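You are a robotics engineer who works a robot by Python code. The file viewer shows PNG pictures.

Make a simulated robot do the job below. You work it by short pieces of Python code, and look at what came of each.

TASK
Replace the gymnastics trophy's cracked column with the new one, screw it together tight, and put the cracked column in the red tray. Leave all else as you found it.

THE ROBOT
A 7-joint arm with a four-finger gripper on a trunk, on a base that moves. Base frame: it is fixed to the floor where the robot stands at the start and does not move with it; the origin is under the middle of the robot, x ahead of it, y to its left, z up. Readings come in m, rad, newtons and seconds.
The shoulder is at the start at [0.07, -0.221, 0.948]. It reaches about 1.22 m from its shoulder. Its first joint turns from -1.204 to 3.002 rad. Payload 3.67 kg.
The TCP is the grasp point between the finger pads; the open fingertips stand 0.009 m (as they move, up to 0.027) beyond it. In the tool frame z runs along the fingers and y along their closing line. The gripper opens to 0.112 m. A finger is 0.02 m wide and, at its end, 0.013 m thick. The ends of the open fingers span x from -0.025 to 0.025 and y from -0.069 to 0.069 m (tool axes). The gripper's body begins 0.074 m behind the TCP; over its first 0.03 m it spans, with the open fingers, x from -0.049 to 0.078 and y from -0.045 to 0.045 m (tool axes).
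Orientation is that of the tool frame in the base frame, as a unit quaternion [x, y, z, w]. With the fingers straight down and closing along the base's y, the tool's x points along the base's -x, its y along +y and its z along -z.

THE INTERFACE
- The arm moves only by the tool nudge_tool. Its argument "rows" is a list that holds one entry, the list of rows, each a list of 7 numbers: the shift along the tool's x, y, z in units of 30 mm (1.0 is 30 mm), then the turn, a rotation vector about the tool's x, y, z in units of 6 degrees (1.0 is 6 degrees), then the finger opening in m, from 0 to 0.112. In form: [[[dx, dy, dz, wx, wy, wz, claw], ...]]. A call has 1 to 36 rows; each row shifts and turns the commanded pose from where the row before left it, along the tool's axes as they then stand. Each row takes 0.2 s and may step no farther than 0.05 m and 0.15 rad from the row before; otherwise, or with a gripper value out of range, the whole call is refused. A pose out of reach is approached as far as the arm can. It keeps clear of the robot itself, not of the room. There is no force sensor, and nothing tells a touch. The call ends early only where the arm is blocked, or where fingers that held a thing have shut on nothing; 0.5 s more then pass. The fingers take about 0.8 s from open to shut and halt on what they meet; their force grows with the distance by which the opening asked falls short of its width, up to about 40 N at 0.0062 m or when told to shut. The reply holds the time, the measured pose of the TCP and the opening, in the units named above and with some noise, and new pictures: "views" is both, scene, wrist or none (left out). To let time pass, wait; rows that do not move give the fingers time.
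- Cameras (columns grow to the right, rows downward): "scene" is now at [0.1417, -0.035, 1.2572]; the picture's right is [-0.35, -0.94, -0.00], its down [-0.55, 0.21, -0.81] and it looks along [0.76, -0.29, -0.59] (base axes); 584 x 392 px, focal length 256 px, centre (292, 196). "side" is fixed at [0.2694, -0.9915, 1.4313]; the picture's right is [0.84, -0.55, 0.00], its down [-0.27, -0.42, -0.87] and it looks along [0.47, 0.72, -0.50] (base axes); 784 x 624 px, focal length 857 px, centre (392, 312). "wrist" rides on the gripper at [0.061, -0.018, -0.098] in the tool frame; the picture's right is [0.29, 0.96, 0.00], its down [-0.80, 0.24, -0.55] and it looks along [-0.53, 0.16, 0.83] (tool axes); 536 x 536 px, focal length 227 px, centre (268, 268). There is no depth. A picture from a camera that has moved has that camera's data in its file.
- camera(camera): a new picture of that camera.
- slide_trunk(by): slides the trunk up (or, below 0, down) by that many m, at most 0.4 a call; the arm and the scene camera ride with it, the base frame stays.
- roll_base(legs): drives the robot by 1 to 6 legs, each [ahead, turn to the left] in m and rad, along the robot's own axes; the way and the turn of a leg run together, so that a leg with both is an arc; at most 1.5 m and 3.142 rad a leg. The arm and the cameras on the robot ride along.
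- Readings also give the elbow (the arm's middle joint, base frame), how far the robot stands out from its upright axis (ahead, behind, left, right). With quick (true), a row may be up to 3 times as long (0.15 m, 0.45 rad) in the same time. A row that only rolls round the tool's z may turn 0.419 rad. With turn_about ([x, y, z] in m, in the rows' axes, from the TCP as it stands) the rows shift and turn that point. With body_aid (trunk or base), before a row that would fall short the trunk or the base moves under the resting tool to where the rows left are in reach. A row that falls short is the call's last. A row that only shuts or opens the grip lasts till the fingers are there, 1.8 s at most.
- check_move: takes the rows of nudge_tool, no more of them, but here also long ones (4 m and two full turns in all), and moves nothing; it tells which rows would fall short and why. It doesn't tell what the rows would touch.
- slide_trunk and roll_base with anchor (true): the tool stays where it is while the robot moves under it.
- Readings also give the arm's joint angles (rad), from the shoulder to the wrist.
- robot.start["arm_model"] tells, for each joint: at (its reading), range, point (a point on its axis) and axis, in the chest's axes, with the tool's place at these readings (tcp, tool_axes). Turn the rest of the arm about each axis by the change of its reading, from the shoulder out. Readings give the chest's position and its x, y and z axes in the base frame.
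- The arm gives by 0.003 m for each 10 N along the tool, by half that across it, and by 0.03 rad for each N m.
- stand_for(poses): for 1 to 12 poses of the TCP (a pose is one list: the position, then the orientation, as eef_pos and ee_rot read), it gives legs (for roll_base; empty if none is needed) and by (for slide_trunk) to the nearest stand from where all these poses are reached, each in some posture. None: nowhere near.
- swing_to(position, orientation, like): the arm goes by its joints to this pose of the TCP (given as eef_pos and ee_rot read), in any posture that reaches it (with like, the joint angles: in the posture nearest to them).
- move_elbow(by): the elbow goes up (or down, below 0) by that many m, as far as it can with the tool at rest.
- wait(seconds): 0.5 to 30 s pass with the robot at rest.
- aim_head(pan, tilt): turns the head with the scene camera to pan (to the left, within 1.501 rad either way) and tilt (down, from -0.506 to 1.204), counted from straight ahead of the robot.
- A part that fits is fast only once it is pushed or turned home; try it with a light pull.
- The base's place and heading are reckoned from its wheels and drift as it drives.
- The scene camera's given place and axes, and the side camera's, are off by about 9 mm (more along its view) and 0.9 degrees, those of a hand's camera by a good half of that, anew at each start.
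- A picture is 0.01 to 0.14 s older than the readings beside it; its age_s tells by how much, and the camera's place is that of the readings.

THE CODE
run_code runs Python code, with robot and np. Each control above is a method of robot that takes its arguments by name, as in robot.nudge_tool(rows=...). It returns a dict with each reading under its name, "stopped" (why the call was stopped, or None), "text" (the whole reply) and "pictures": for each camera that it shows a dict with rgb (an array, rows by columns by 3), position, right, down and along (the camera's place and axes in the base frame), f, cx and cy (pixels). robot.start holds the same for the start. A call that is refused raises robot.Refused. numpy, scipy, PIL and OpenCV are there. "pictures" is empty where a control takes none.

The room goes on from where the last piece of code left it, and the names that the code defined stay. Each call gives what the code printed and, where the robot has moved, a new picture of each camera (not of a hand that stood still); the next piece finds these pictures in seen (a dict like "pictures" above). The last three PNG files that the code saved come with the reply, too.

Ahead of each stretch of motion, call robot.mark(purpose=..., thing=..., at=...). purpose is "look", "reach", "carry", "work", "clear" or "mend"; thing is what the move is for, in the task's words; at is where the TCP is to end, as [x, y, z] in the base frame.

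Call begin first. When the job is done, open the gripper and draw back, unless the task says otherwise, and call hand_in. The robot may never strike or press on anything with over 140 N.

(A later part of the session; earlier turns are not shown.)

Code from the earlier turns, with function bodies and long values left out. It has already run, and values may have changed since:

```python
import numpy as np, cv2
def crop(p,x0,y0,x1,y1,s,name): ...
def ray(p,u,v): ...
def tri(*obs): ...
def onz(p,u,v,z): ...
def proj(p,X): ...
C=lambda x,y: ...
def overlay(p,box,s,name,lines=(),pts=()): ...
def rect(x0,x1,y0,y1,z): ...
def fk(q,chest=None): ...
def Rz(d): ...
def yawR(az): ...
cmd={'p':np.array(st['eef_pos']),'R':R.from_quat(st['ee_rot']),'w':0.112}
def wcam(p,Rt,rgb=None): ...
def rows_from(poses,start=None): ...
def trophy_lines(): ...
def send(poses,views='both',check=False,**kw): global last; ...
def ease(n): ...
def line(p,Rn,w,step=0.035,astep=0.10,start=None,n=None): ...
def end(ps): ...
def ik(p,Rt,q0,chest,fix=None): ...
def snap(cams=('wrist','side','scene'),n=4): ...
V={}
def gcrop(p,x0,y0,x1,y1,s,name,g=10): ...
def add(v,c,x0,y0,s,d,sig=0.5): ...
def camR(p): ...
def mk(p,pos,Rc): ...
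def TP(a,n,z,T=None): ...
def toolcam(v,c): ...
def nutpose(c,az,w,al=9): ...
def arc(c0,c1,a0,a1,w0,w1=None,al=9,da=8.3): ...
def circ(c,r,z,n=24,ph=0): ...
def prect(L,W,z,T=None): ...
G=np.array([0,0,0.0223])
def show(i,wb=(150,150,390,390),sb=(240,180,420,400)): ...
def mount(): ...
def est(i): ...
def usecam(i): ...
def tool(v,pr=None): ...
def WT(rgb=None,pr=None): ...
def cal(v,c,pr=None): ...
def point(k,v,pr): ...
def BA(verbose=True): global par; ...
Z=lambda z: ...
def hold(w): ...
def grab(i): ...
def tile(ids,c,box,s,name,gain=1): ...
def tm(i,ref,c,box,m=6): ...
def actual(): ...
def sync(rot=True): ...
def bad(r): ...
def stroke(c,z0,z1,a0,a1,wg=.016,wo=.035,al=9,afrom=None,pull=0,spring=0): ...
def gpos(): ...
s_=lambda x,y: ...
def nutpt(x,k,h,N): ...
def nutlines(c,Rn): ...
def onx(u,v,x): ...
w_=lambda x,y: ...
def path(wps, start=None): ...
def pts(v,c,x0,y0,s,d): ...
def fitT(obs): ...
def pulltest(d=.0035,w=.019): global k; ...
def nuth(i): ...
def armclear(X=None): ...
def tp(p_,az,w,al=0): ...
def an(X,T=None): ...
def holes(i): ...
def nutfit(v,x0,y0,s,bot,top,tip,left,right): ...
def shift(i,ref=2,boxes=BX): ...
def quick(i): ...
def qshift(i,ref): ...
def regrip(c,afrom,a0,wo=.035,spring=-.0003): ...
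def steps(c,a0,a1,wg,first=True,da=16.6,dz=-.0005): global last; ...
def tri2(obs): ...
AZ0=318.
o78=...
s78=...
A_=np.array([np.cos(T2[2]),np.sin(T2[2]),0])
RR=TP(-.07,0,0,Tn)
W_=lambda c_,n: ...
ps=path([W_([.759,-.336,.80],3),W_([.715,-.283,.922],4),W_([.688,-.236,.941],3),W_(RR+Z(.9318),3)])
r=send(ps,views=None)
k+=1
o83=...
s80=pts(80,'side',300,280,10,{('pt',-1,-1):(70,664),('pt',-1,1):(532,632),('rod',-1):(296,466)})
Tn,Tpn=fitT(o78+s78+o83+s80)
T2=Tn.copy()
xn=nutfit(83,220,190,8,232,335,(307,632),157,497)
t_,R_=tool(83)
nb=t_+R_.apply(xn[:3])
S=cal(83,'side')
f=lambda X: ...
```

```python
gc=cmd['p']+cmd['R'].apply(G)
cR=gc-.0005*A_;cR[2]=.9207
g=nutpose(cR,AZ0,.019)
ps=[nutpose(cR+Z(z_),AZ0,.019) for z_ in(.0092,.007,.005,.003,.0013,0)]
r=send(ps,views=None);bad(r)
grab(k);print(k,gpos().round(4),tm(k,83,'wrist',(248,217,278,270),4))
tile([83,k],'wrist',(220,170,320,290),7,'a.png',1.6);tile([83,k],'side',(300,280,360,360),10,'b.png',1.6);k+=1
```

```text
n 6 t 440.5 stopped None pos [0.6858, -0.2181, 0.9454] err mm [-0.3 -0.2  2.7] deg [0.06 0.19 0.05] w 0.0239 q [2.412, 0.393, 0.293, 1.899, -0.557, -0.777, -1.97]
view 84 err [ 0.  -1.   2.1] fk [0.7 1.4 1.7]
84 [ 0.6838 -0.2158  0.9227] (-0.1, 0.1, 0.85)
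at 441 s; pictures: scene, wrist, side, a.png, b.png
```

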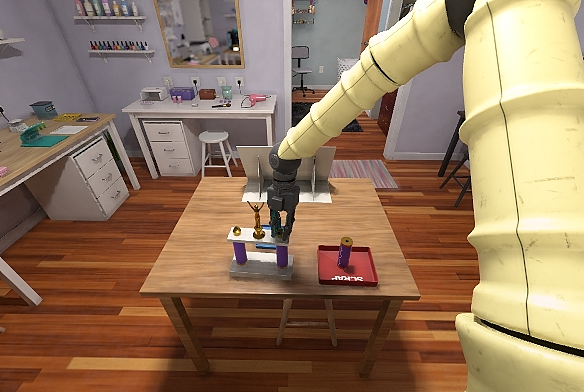

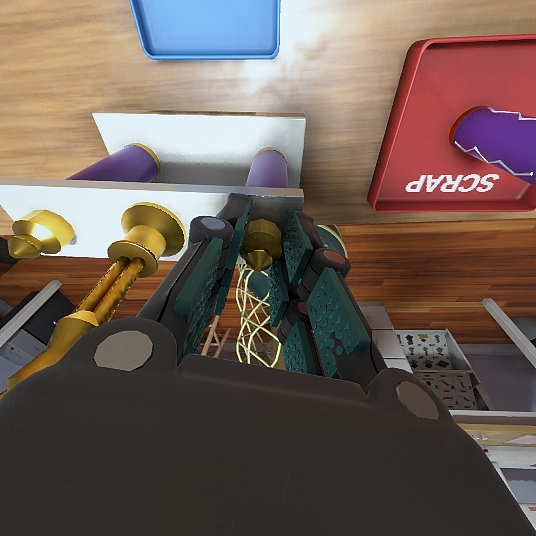

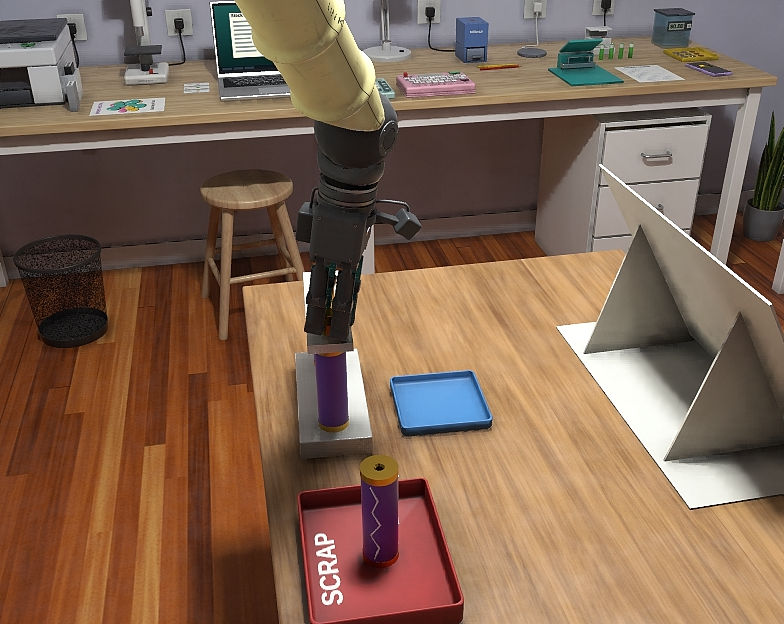

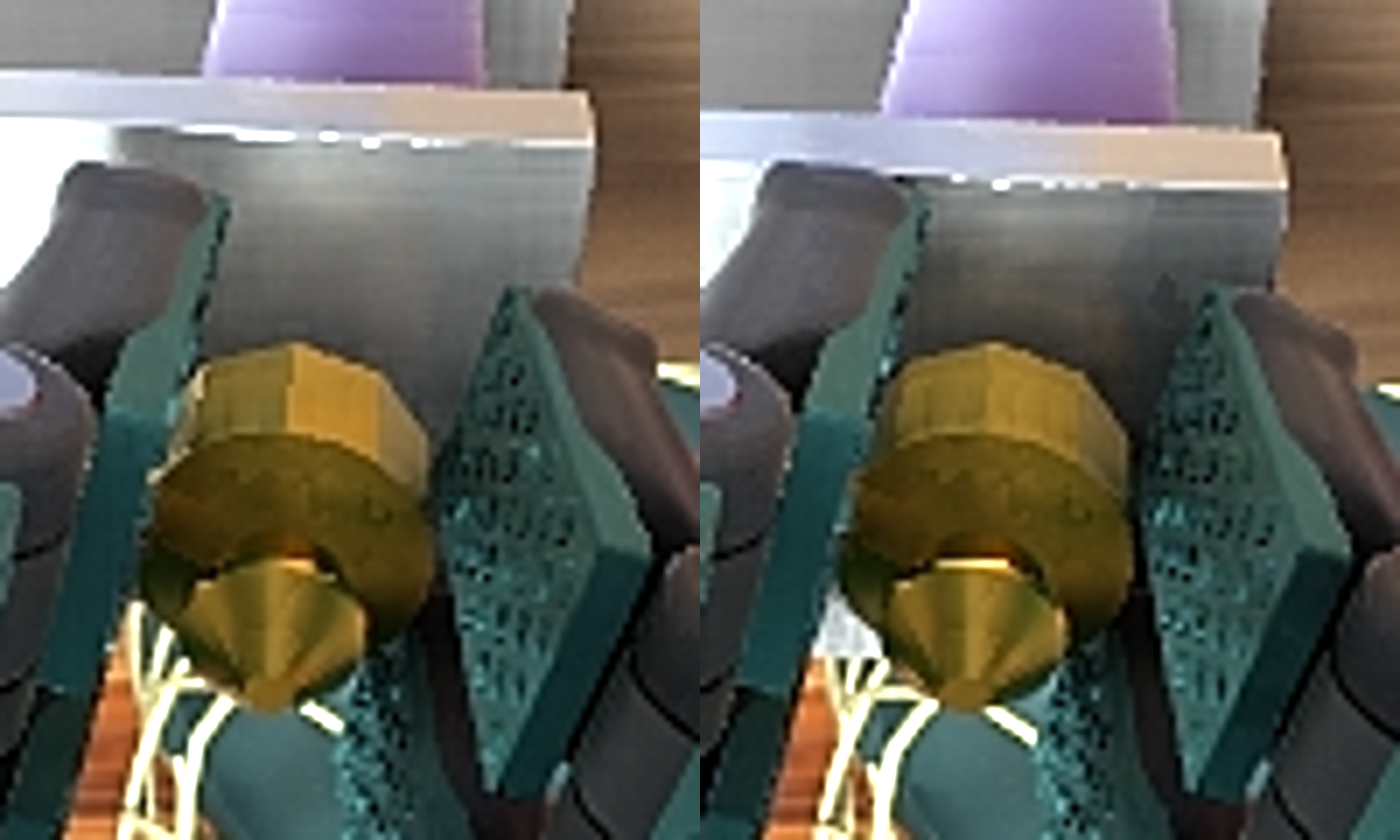

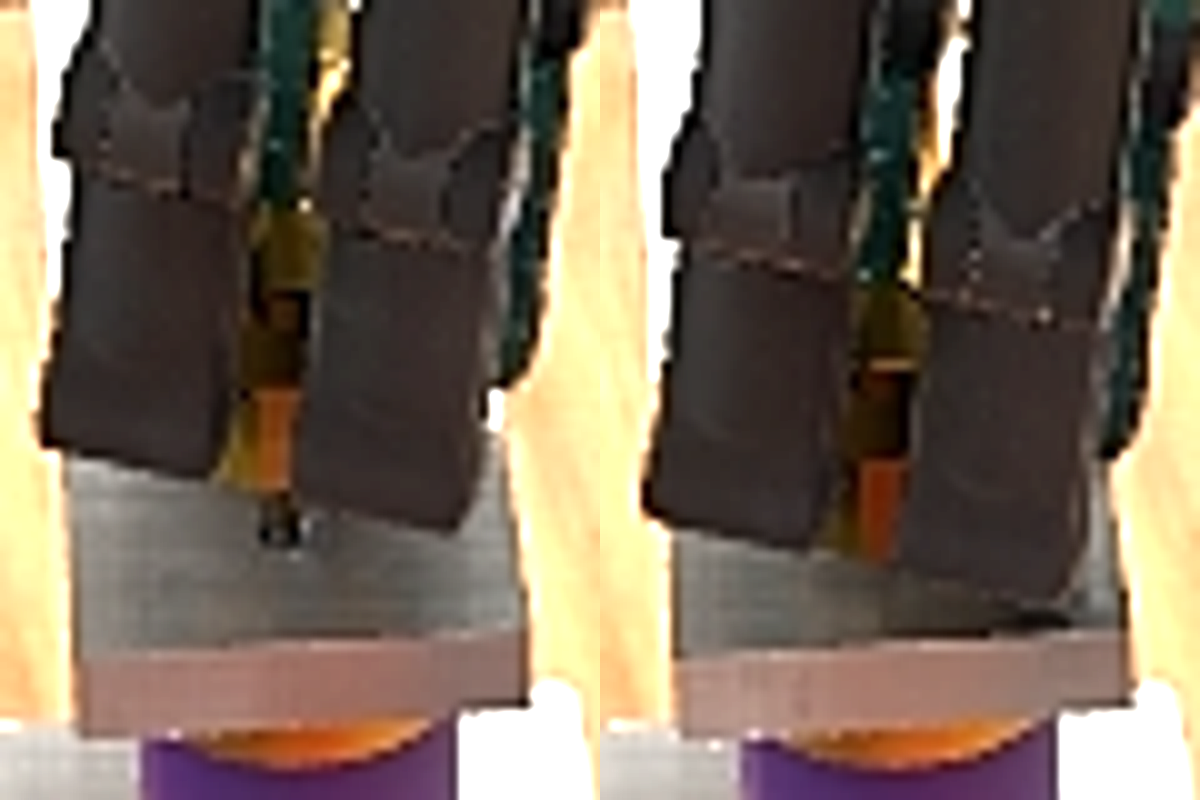

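```python
robot.mark(purpose="work",thing="right finial nut of the trophy",at=[float(x) for x in nutpose(cR,AZ0-150,.019)[0]])
ps=arc(cR,cR-Z(.0008),AZ0,AZ0-150,.019)
r=send(ps,check=True)
if 'short' not in r['text'] or 'no row' in r['text'].lower():
    r=send(ps,views=None);bad(r)
    grab(k);print(k,gpos().round(4),tm(k,84,'wrist',(248,217,278,270),4));shift(k,84)
    tile([84,k],'wrist',(220,170,320,290),7,'a.png',1.6);tile([84,k],'side',(300,280,360,360),10,'b.png',1.6);k+=1
```

```text
every row is in reach
n 20 t 444.9 stopped None pos [0.679, -0.2146, 0.9454] err mm [-1.1  0.3  3.5] deg [ 0.13 -0.01  0.15] w 0.0239 q [2.531, -0.19, -0.101, 2.066, 0.522, -0.358, -0.23]
view 85 err [-0.3 -0.6  2.5] fk [1.6 1.5 3.2]
85 [ 0.6839 -0.2154  0.9226] (0.1, -0.3, 0.64)
base shift px [(-2.5, 0.0, 0.9), (0.0, 0.0, 1.0), (0.125, 0.25, 1.0)]
at 445 s; pictures: scene, wrist, side, a.png, b.png
```

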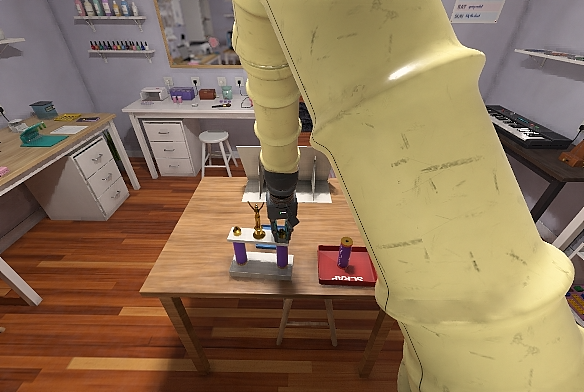

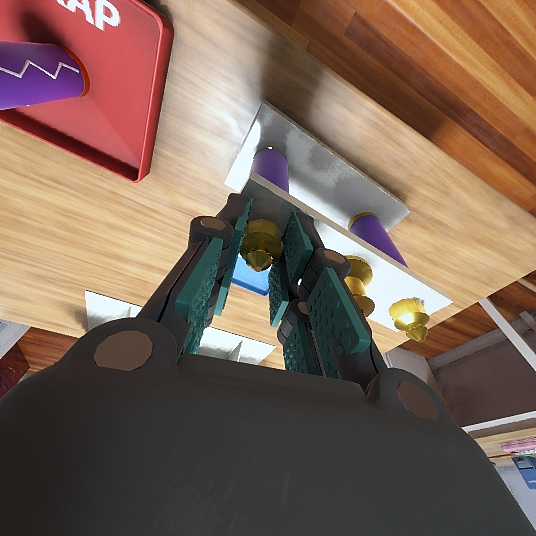

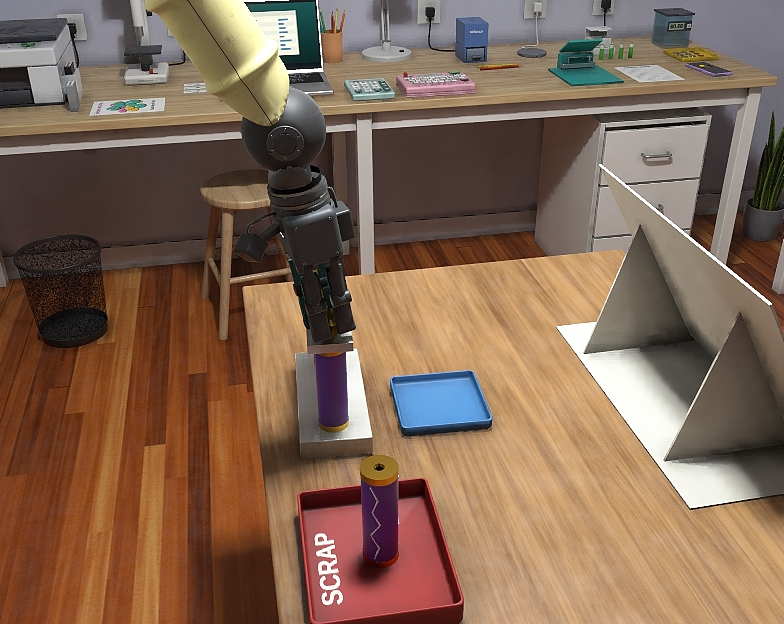

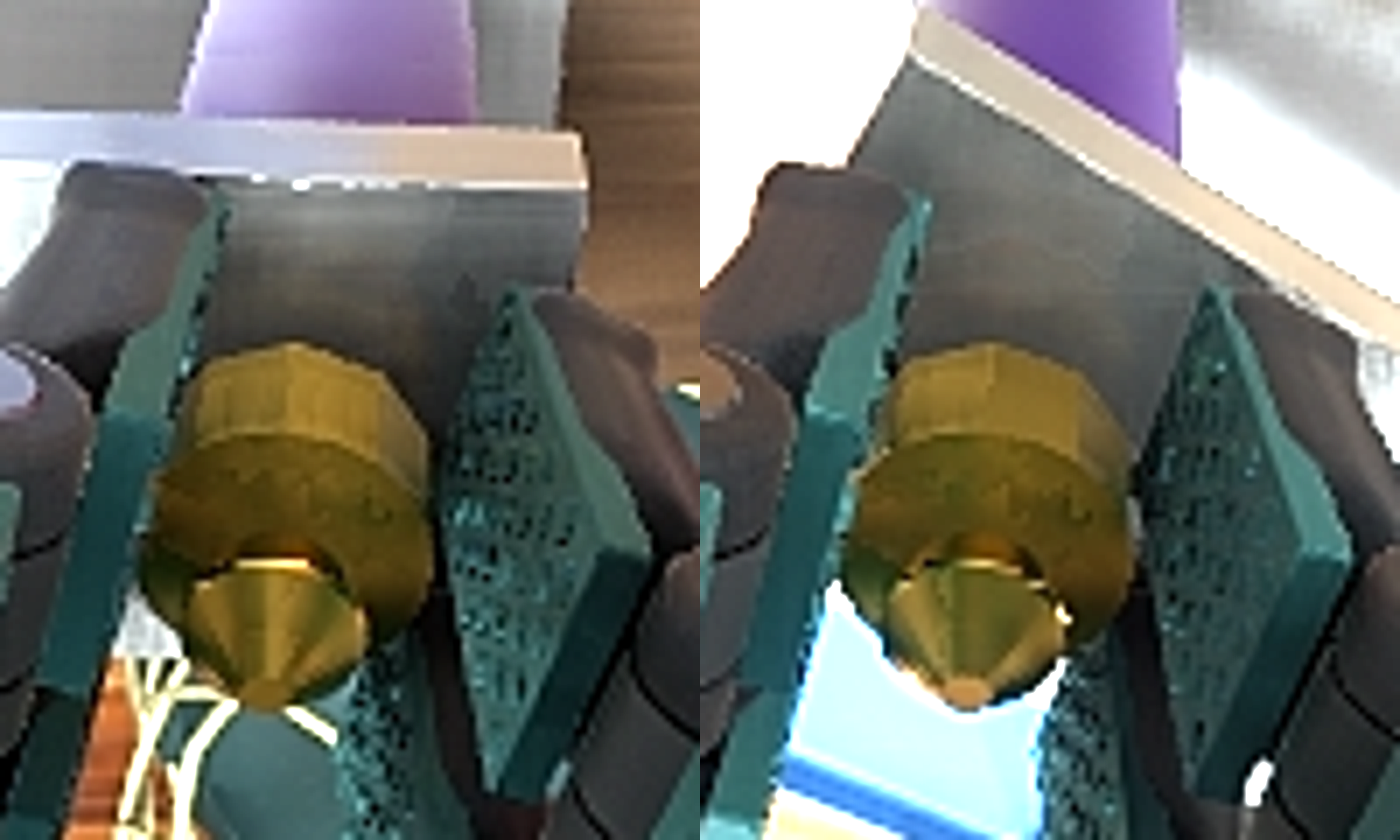

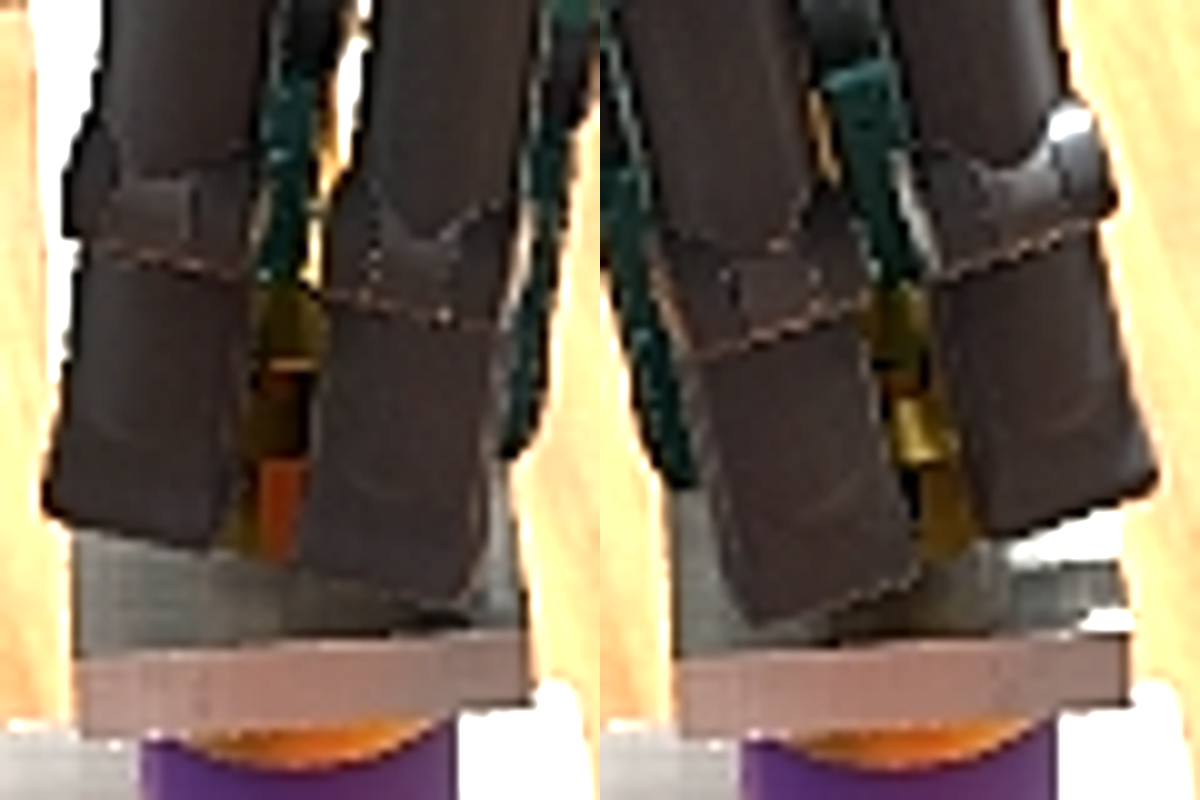

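```python
ps=[(cmd['p']+Z(z_),cmd['R'],.019) for z_ in(.003,.0052)]
r=send(ps,views=None);bad(r)
grab(k);print(k,gpos().round(4),'nut in hand',tm(k,85,'wrist',(248,217,278,270),4),'hand in side',tm(k,85,'side',(290,215,340,255),7),'plate',tm(k,85,'side',(305,344,356,358),4))
tile([85,k],'side',(300,280,360,360),10,'b.png',1.6);k+=1
```

```text
n 2 t 445.5 stopped None pos [0.679, -0.2146, 0.9455] err mm [-1.1  0.3 -1.6] deg [ 0.04  0.11 -0.09] w 0.0239 q [2.532, -0.192, -0.101, 2.068, 0.522, -0.361, -0.227]
view 86 err [-0.7 -0.2 -2. ] fk [-1.3  1.5 -2.6]
86 [ 0.6826 -0.2152  0.9229] nut in hand (0.0, 0.0, 0.99) hand in side (0.0, -0.1, 0.97) plate (0.0, 0.0, 1.0)
at 446 s; pictures: scene, wrist, side, b.png
```

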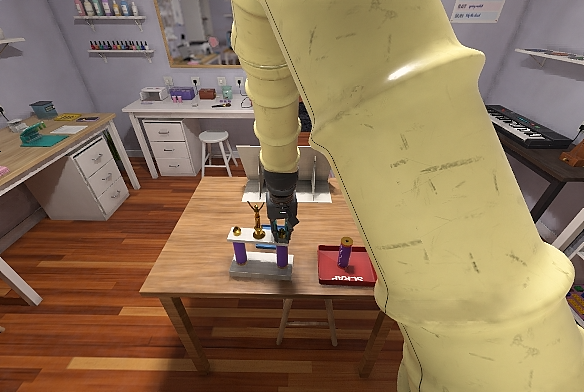

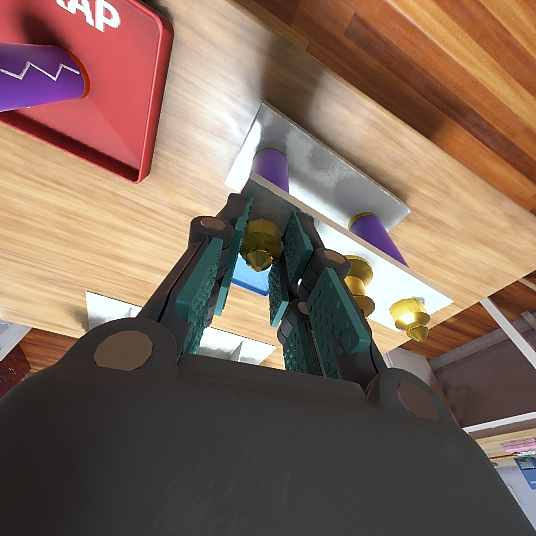

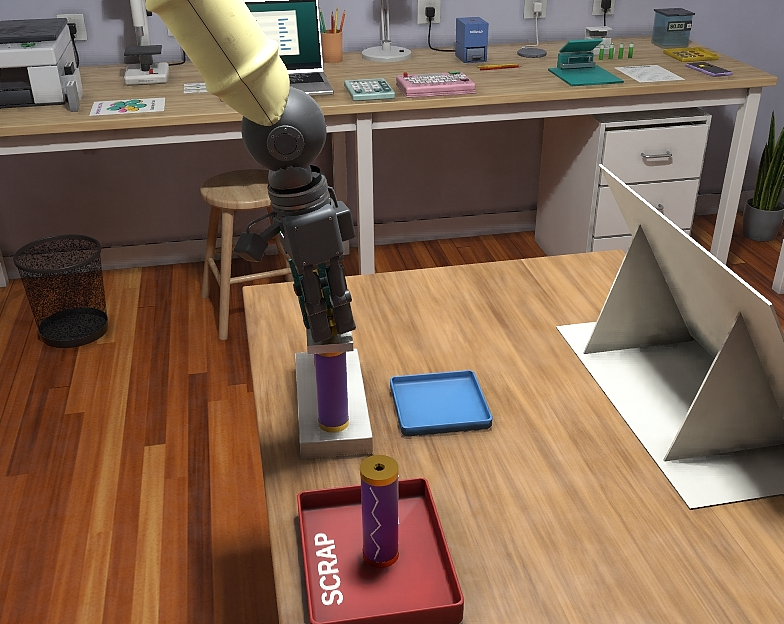

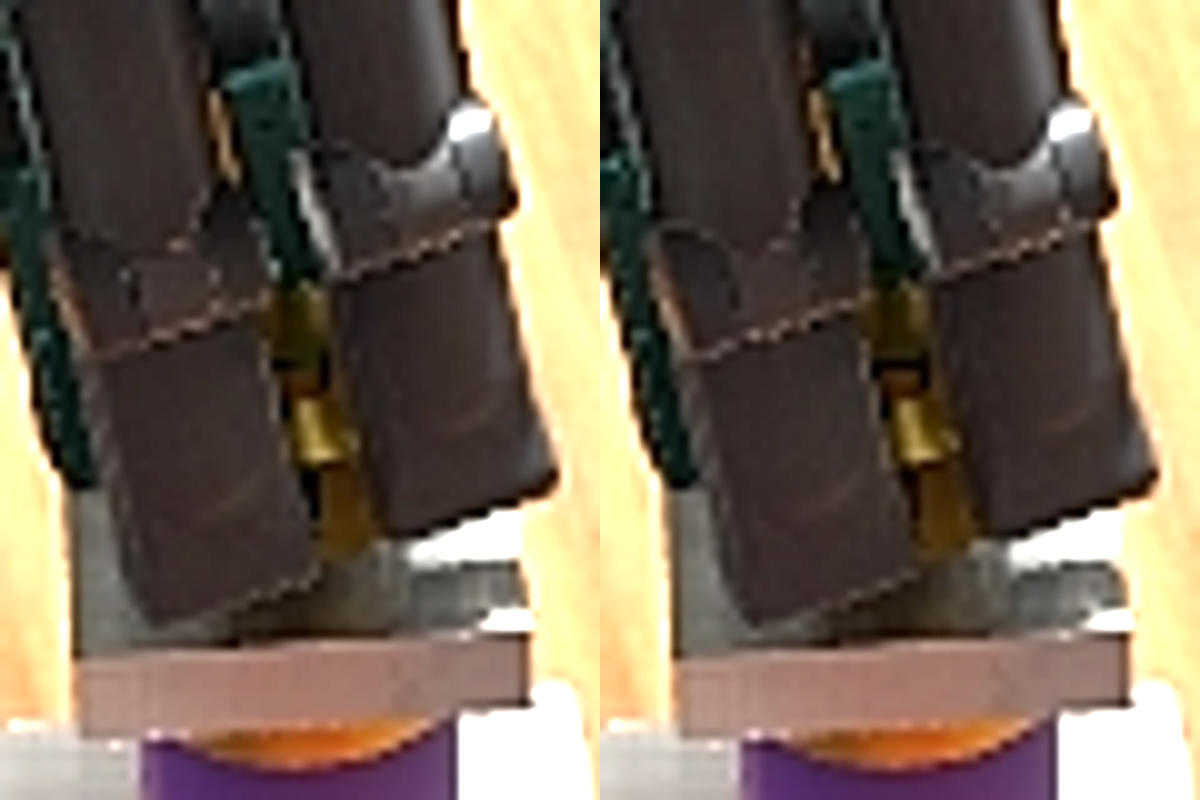

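```python
NR=np.array([.6835,-.2154,.9172]);AZ1=AZ0-150
BX2=((292,434,312,462),(290,348,308,368),(362,420,384,445))
def qshift(i,ref):
    out=[]
    for x0,y0,x1,y1 in((291,430,312,464),(288,346,306,368)):
        m=12
        f=lambda v:cv2.resize(cv2.GaussianBlur((V[v]['side']['rgb'][...,2].astype(np.float32)/(V[v]['side']['rgb'].astype(np.float32).sum(2)+20))[y0-m:y1+m,x0-m:x1+m],(0,0),.7),None,fx=4,fy=4,interpolation=cv2.INTER_CUBIC)
        M=cv2.matchTemplate(f(i),f(ref)[4*m:-4*m,4*m:-4*m],cv2.TM_CCOEFF_NORMED);_,sc,_,l=cv2.minMaxLoc(M);out.append((l[0]/4-m,l[1]/4-m,round(sc,2)))
    return max(out,key=lambda o:abs(o[0]))
ids=[]
for n_,(z0,sp) in enumerate([(.0025,.0023),(.0022,-.0003),(.0019,-.0003)]):
    e=stroke(NR,z0,z0-.0006,AZ0,AZ1,wg=.019,spring=sp)
    if e is None: break
    grab(k);ids.append(k);s_=shift(k,86,BX2);k+=1
    if s_>1.5: break
tile([86]+ids,'wrist',(235,190,290,280),6,'a.png',1.6);tile([86]+ids,'side',(300,290,360,360),6,'b.png',1.6)
```

```text
n 21 t 450.6 stopped None pos [0.6864, -0.2185, 0.9413] err mm [ 0.3 -0.8 -0.4] deg [ 0.09 -0.07  0.03] w 0.0351 q [2.407, 0.403, 0.3, 1.902, -0.579, -0.775, -1.951]
n 22 t 455.5 stopped None pos [0.68, -0.2148, 0.9418] err mm [-0.1 -0.1  0.7] deg [-0.2  -0.21 -0.34] w 0.0235 q [2.527, -0.19, -0.098, 2.068, 0.508, -0.351, -0.208]
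   end err [-0.4 -0.1  0.7]
view 87 err [ 0.1 -0.7  0.9] fk [-1.2  1.1  0.5]
base shift px [(0.375, -0.25, 0.99), (0.0, 0.0, 1.0), (0.25, -0.125, 1.0)]
n 21 t 460.3 stopped None pos [0.6853, -0.2183, 0.9412] err mm [-0.8 -0.6 -0.2] deg [-0.07  0.11  0.31] w 0.0342 q [2.407, 0.403, 0.302, 1.899, -0.579, -0.782, -1.955]
n 22 t 465.2 stopped None pos [0.6808, -0.2149, 0.9425] err mm [ 0.7 -0.2  1.7] deg [ 0.16  0.1  -0.09] w 0.0235 q [2.527, -0.183, -0.098, 2.065, 0.51, -0.354, -0.218]
   end err [ 1.  -0.3  1.7]
view 88 err [ 0.8 -0.1  1.8] fk [ 1.5 -0.7  1.3]
base shift px [(0.375, -0.25, 0.99), (0.0, 0.125, 1.0), (0.25, -0.125, 1.0)]
n 21 t 470.2 stopped None pos [0.6841, -0.2186, 0.9413] err mm [-2.  -0.9  0.2] deg [ 0.09 -0.07  0.03] w 0.0344 q [2.407, 0.407, 0.305, 1.906, -0.588, -0.775, -1.944]
n 22 t 475.1 stopped None pos [0.6793, -0.215, 0.9414] err mm [-0.8 -0.3  0.9] deg [-0.12 -0.09  0.25] w 0.0238 q [2.525, -0.183, -0.094, 2.068, 0.499, -0.346, -0.211]
   end err [ 0.  -0.6  0.3]
view 89 err [-0.3 -0.9  0.7] fk [ 0.6  0.2 -0.4]
base shift px [(0.375, -0.25, 0.99), (0.0, 0.125, 1.0), (0.25, -0.125, 1.0)]
at 475 s; pictures: scene, wrist, side, a.png, b.png
```

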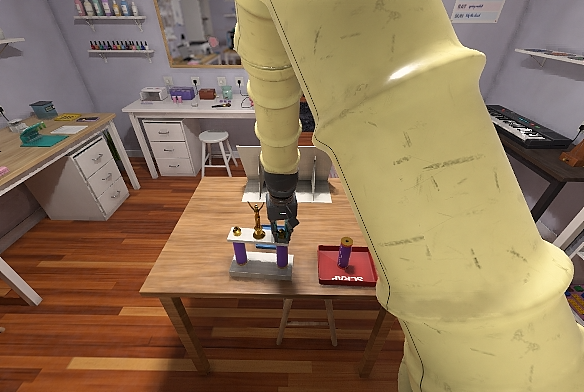

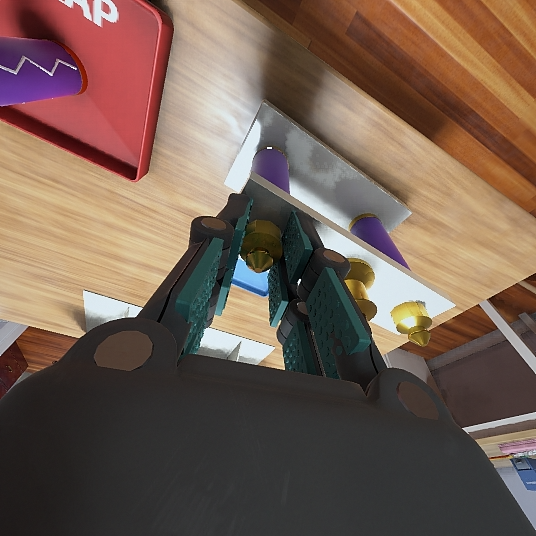

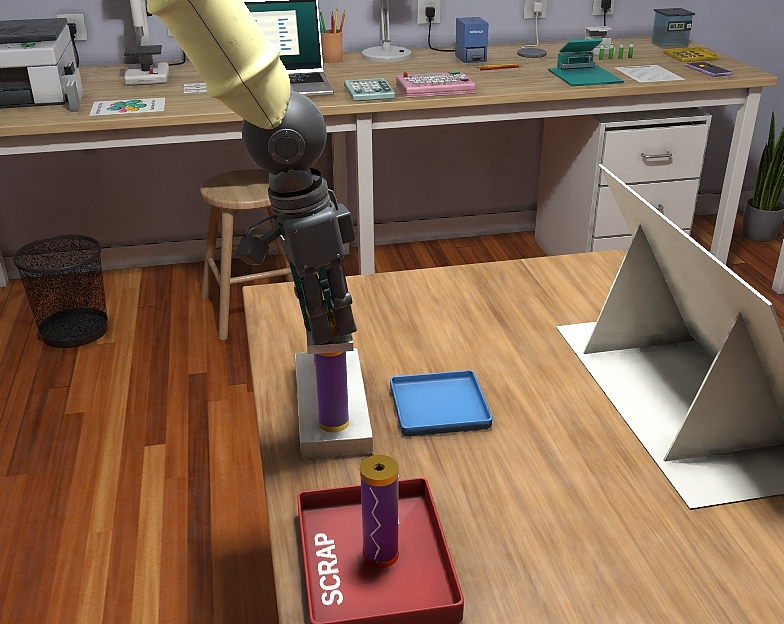

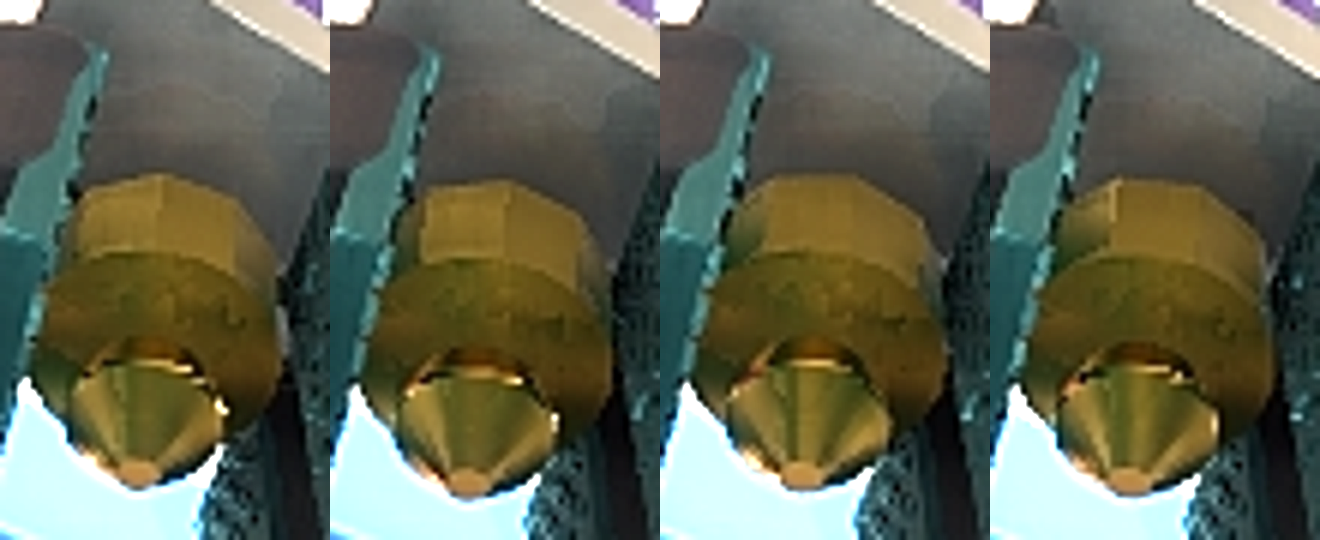

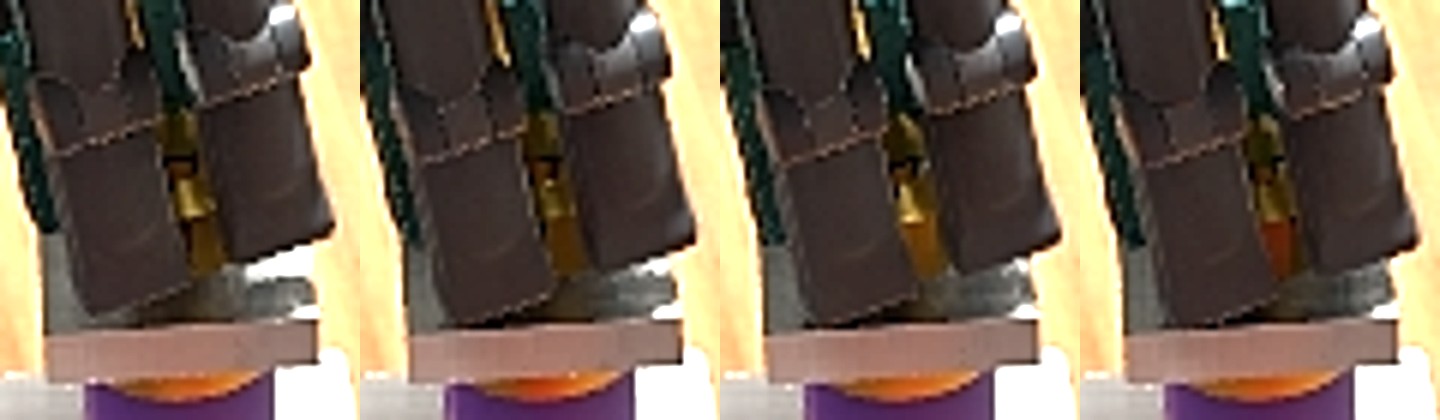

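```python
ids=[]
for z0 in (.0017,.0014,.0011,.0009,.0007):
    e=stroke(NR,z0,z0-.0006,AZ0,AZ1,wg=.019,spring=-.0003)
    if e is None: break
    grab(k);ids.append(k);s_=shift(k,89,BX2);k+=1
    if s_>1.5: break
tile([89]+ids,'wrist',(240,200,284,276),6,'a.png',1.8);tile([89]+ids,'side',(305,290,355,360),5,'b.png',1.6)
```

```text
n 21 t 479.8 stopped None pos [0.6854, -0.2163, 0.9413] err mm [-0.7  1.4  0.4] deg [ 0.11  0.06 -0.22] w 0.0344 q [2.4, 0.415, 0.316, 1.901, -0.595, -0.784, -1.934]
n 22 t 484.9 stopped None pos [0.6792, -0.2149, 0.9416] err mm [-0.9 -0.2  1.3] deg [ 0.01 -0.23 -0.21] w 0.0235 q [2.527, -0.18, -0.094, 2.068, 0.492, -0.347, -0.199]
   end err [-0.6 -0.4  1.2]
view 90 err [-0.2 -0.9  1.4] fk [-1.5  0.7  0.7]
base shift px [(0.0, 0.125, 1.0), (0.0, 0.0, 1.0), (0.0, -0.25, 1.0)]
n 21 t 489.8 stopped None pos [0.6855, -0.2176, 0.9412] err mm [-0.6  0.1  0.6] deg [-0.05  0.24 -0.09] w 0.0345 q [2.398, 0.417, 0.318, 1.899, -0.6, -0.789, -1.932]
n 22 t 494.9 stopped None pos [0.6802, -0.2153, 0.9406] err mm [ 0.1 -0.6  0.6] deg [0.26 0.21 0.27] w 0.0237 q [2.525, -0.176, -0.094, 2.063, 0.483, -0.354, -0.199]
   end err [ 0.2 -0.5  1. ]
view 91 err [ 0.6 -0.9  1.1] fk [-0.8  0.1  0.8]
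base shift px [(0.0, 0.0, 0.99), (0.125, -0.125, 1.0), (0.125, 0.0, 1.0)]
n 21 t 499.6 stopped None pos [0.686, -0.2179, 0.9414] err mm [-0.1 -0.2  1.1] deg [-0.15 -0.34 -0.08] w 0.0348 q [2.403, 0.414, 0.314, 1.902, -0.606, -0.78, -1.929]
n 22 t 504.6 stopped None pos [0.681, -0.2164, 0.9409] err mm [ 0.9 -1.7  1.2] deg [0.06 0.35 0.03] w 0.0239 q [2.525, -0.173, -0.089, 2.063, 0.463, -0.353, -0.175]
   end err [ 0.5 -0.5  0.9]
view 92 err [ 1.3 -1.4  1. ] fk [-1.3  1.1  0.8]
base shift px [(-0.125, 0.125, 0.99), (0.625, -0.125, 1.0), (0.0, 0.125, 1.0)]
n 21 t 509.4 stopped None pos [0.6853, -0.217, 0.9404] err mm [-0.8  0.7  0.3] deg [-0.14 -0.59 -0.2 ] w 0.0352 q [2.4, 0.424, 0.323, 1.909, -0.625, -0.778, -1.909]
n 22 t 514.2 stopped None pos [0.6808, -0.2154, 0.9411] err mm [ 0.7 -0.7  1.6] deg [0.26 0.33 0.39] w 0.0235 q [2.524, -0.168, -0.089, 2.061, 0.461, -0.354, -0.185]
   end err [ 0.7 -1.2  1.5]
view 93 err [ 1.4 -1.9  1.2] fk [-0.9  0.4  2. ]
base shift px [(-0.25, 0.125, 0.99), (1.125, -0.125, 1.0), (0.0, 0.375, 1.0)]
n 21 t 519.0 stopped None pos [0.6843, -0.2172, 0.9407] err mm [-1.8  0.5  0.8] deg [-0.24 -0.17 -0.47] w 0.0354 q [2.4, 0.422, 0.319, 1.906, -0.618, -0.782, -1.915]
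n 22 t 523.8 stopped None pos [0.6802, -0.2145, 0.9409] err mm [0.1 0.2 1.6] deg [-0.09  0.72  0.94] w 0.0237 q [2.524, -0.161, -0.082, 2.059, 0.421, -0.353, -0.155]
   end err [ 0.1 -0.4  1.6]
view 94 err [ 0.7 -0.7  1.4] fk [-1.3  0.2  1.8]
base shift px [(-0.25, 0.25, 0.99), (0.875, -0.125, 0.99), (-0.125, 0.25, 1.0)]
at 524 s; pictures: scene, wrist, side, a.png, b.png
```

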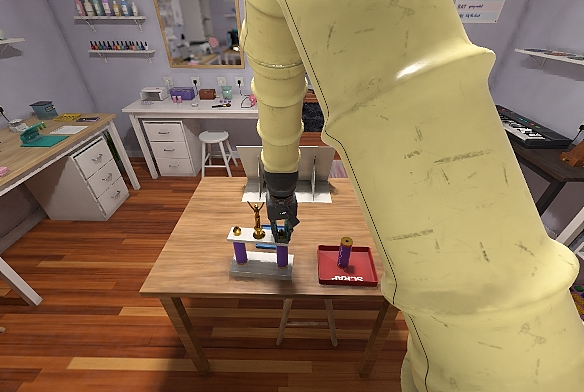

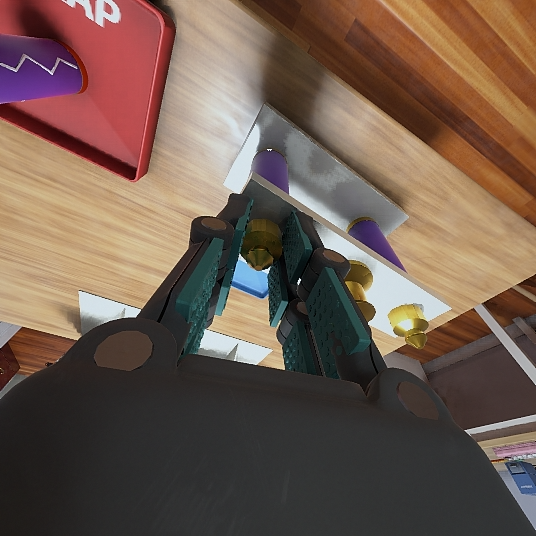

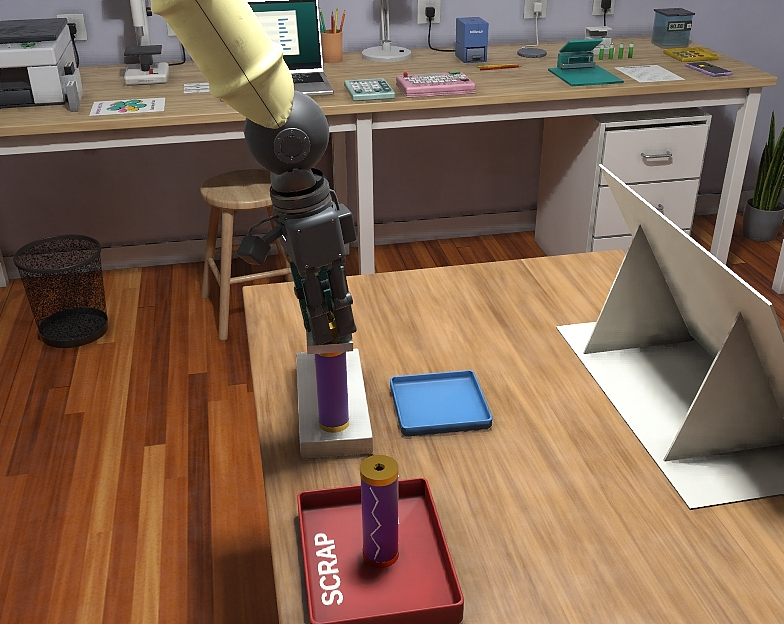

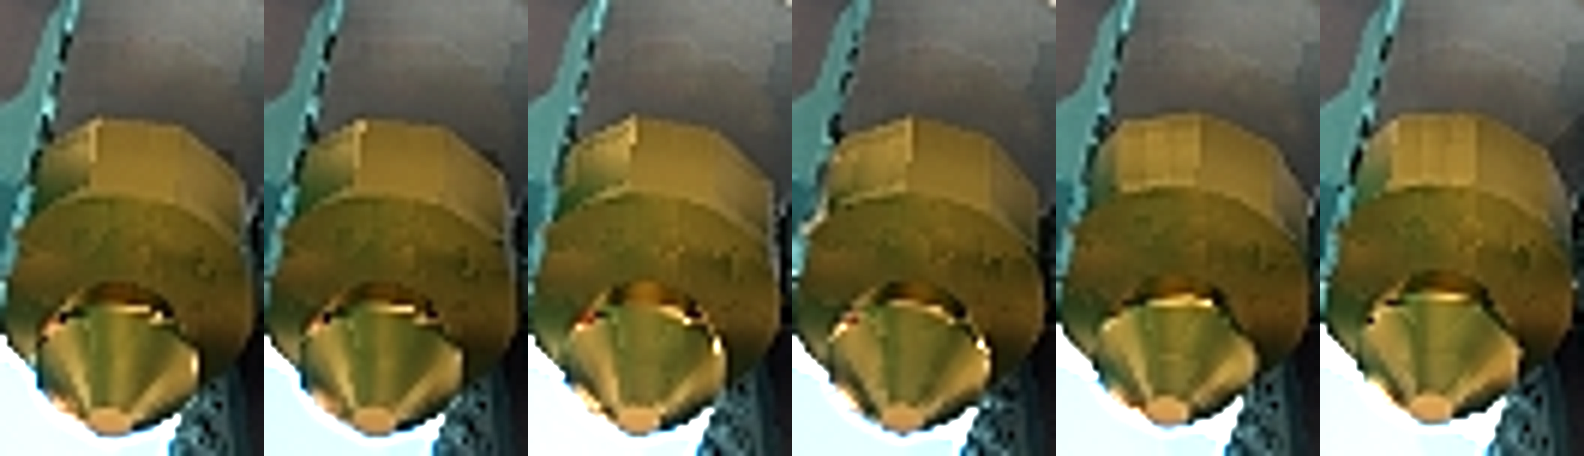

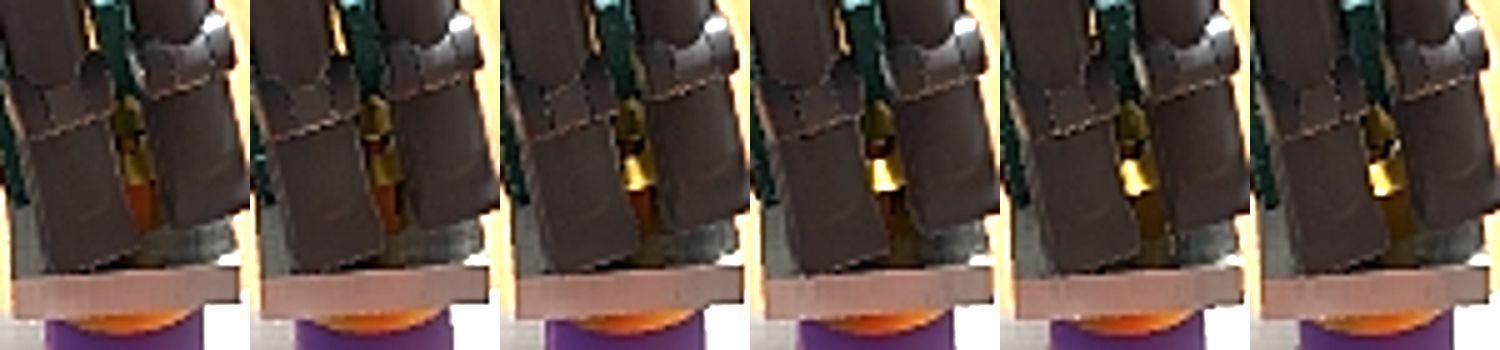

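```python
c=NR+Z(.0010)
r=regrip(c,AZ1,AZ0,spring=-.0008)
if not bad(r):
    grab(k);print(k,gpos().round(4));crop(V[k]['wrist'],0,90,330,280,4,'c.png');k+=1
    a_,j_=steps(c,AZ0,AZ1,.016,dz=-.0004)
    tile([('s',j) for j in range(j_)],'wrist',(240,212,284,276),4,'a.png',2.0)
```

```text
n 21 t 528.5 stopped None pos [0.6847, -0.2185, 0.9392] err mm [-1.4 -0.8 -1. ] deg [-0.18 -0.55 -0.96] w 0.0352 q [2.396, 0.433, 0.33, 1.908, -0.641, -0.782, -1.883]
view 95 err [-0.9 -1.  -0.3] fk [-2.   0.2 -1.1]
95 [ 0.6824 -0.216   0.9176]
301.4 base (0.0, 0.0, 1.0) yaw err 0.84 w 0.0231 nut (0.0, 0.0, 1.0)
284.8 base (0.0, 0.0, 1.0) yaw err 0.62 w 0.0231 nut (-0.2, 0.0, 0.95)
268.2 base (0.0, 0.0, 1.0) yaw err 0.92 w 0.0231 nut (0.0, 0.0, 0.95)
251.6 base (0.0, 0.0, 1.0) yaw err 0.63 w 0.0231 nut (0.1, -0.1, 0.93)
235.0 base (0.0, 0.0, 1.0) yaw err 0.61 w 0.0231 nut (0.4, 0.0, 0.82)
218.4 base (0.0, 0.0, 1.0) yaw err 0.79 w 0.0231 nut (0.0, 0.0, 0.89)
201.8 base (0.0, -0.25, 0.98) yaw err 0.65 w 0.0231 nut (-0.4, 0.0, 0.64)
185.2 base (0.0, -0.25, 0.97) yaw err 0.94 w 0.0231 nut (-0.8, -0.1, 0.85)
168.6 base (-0.5, -0.25, 0.96) yaw err 1.51 w 0.0236 nut (-0.4, 0.1, 0.86)
at 536 s; pictures: scene, wrist, side, c.png, a.png
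```

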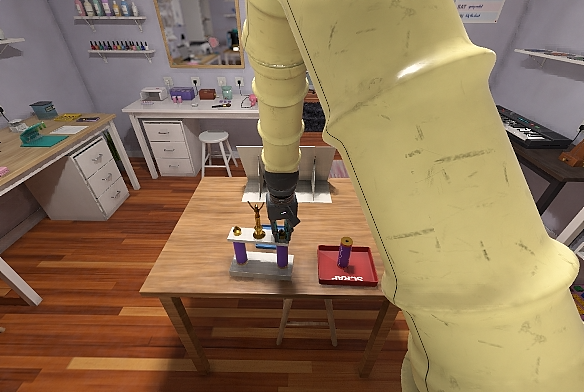

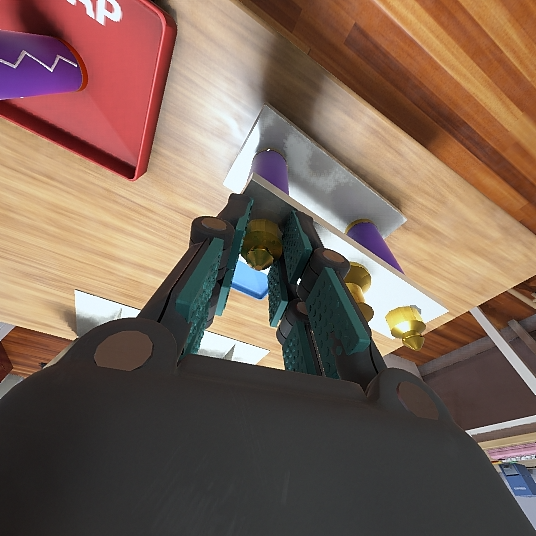

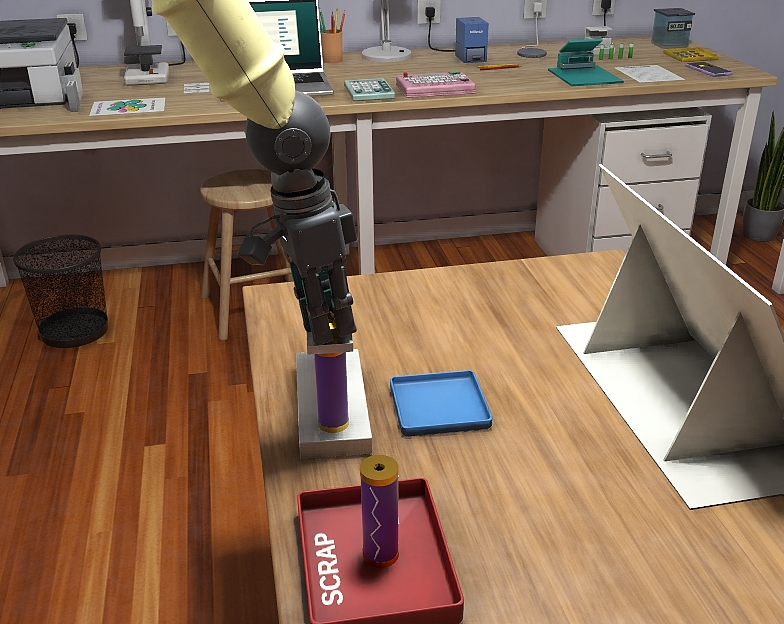

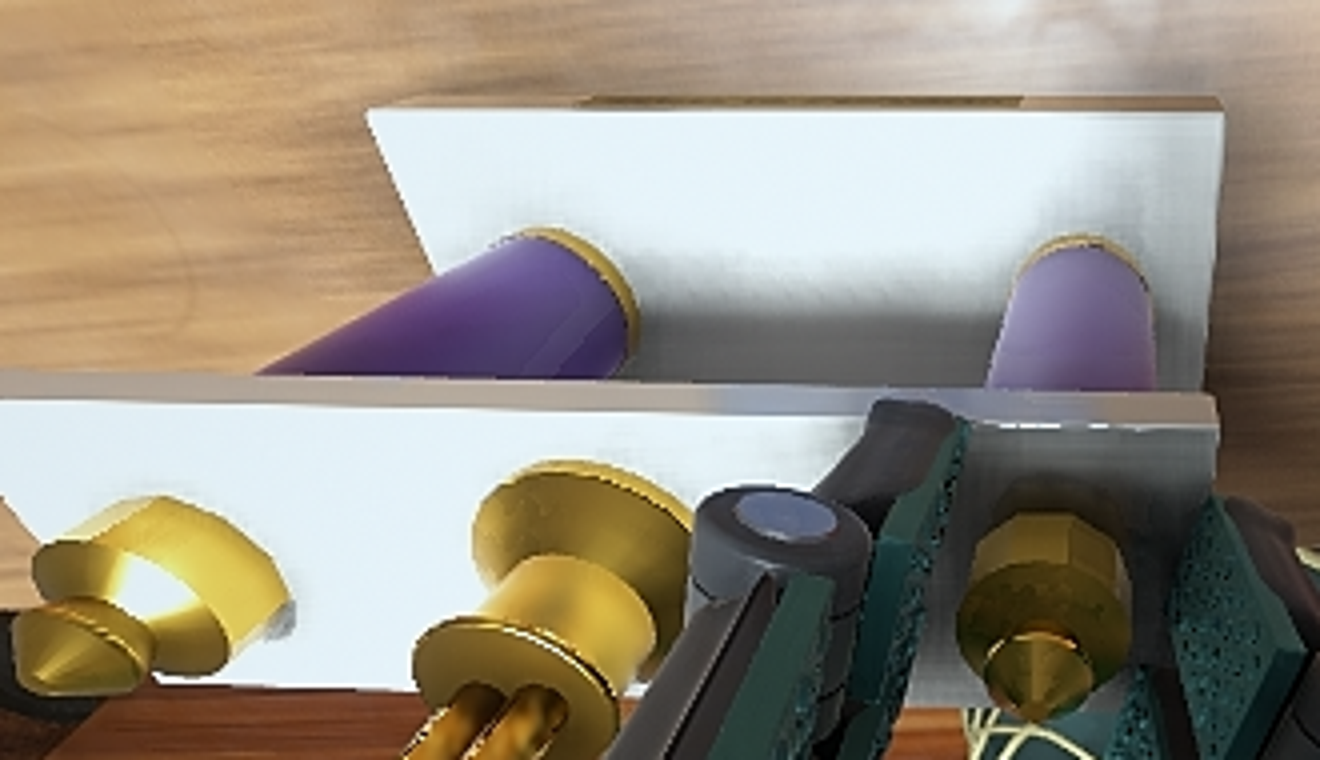

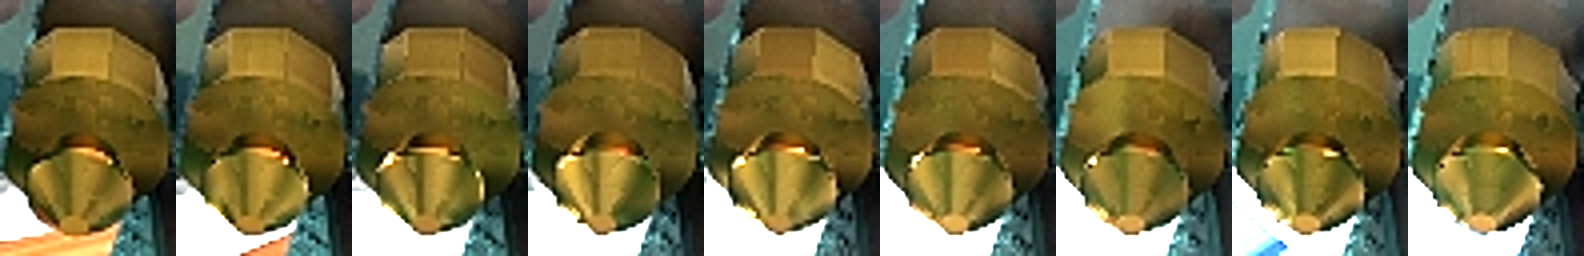

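```python
for j in range(9): V[('s10',j)]=V[('s',j)]
grab(k);print(k,gpos().round(4));k+=1
sync();cmd['p']=cmd['p']+Z(-.007);cmd['R']=Rz(-1.1)*cmd['R']
p1=cmd['p']+Z(.007);cur=p1+cmd['R'].apply(G)
c=NR+Z(.0025)
r=send([(p1,cmd['R'],cmd['w']),(p1,cmd['R'],.035)]+arc(cur,c,168.6,290,.035),views=None);bad(r)
grab(k);print(k,gpos().round(4));show(k,(180,150,360,330),(290,270,380,370));crop(V[k]['side'],300,290,360,360,12,'b.png');k+=1
```

```text
view 96 err [ 0.1 -0.5  0.1] fk [ 0.6 -0.2  0.3]
96 [ 0.6835 -0.2157  0.9179]
n 18 t 540.1 stopped None pos [0.6863, -0.2177, 0.9472] err mm [1.6 1.  5.5] deg [ 0.21 -0.86 -0.38] w 0.0353 q [2.456, 0.37, 0.234, 1.944, -0.478, -0.646, -1.553]
view 97 err [2.  0.7 4.9] fk [1.9 1.1 6.3]
97 [ 0.6858 -0.2145  0.9251]
at 540 s; pictures: scene, wrist, side, a.png, b.png
```

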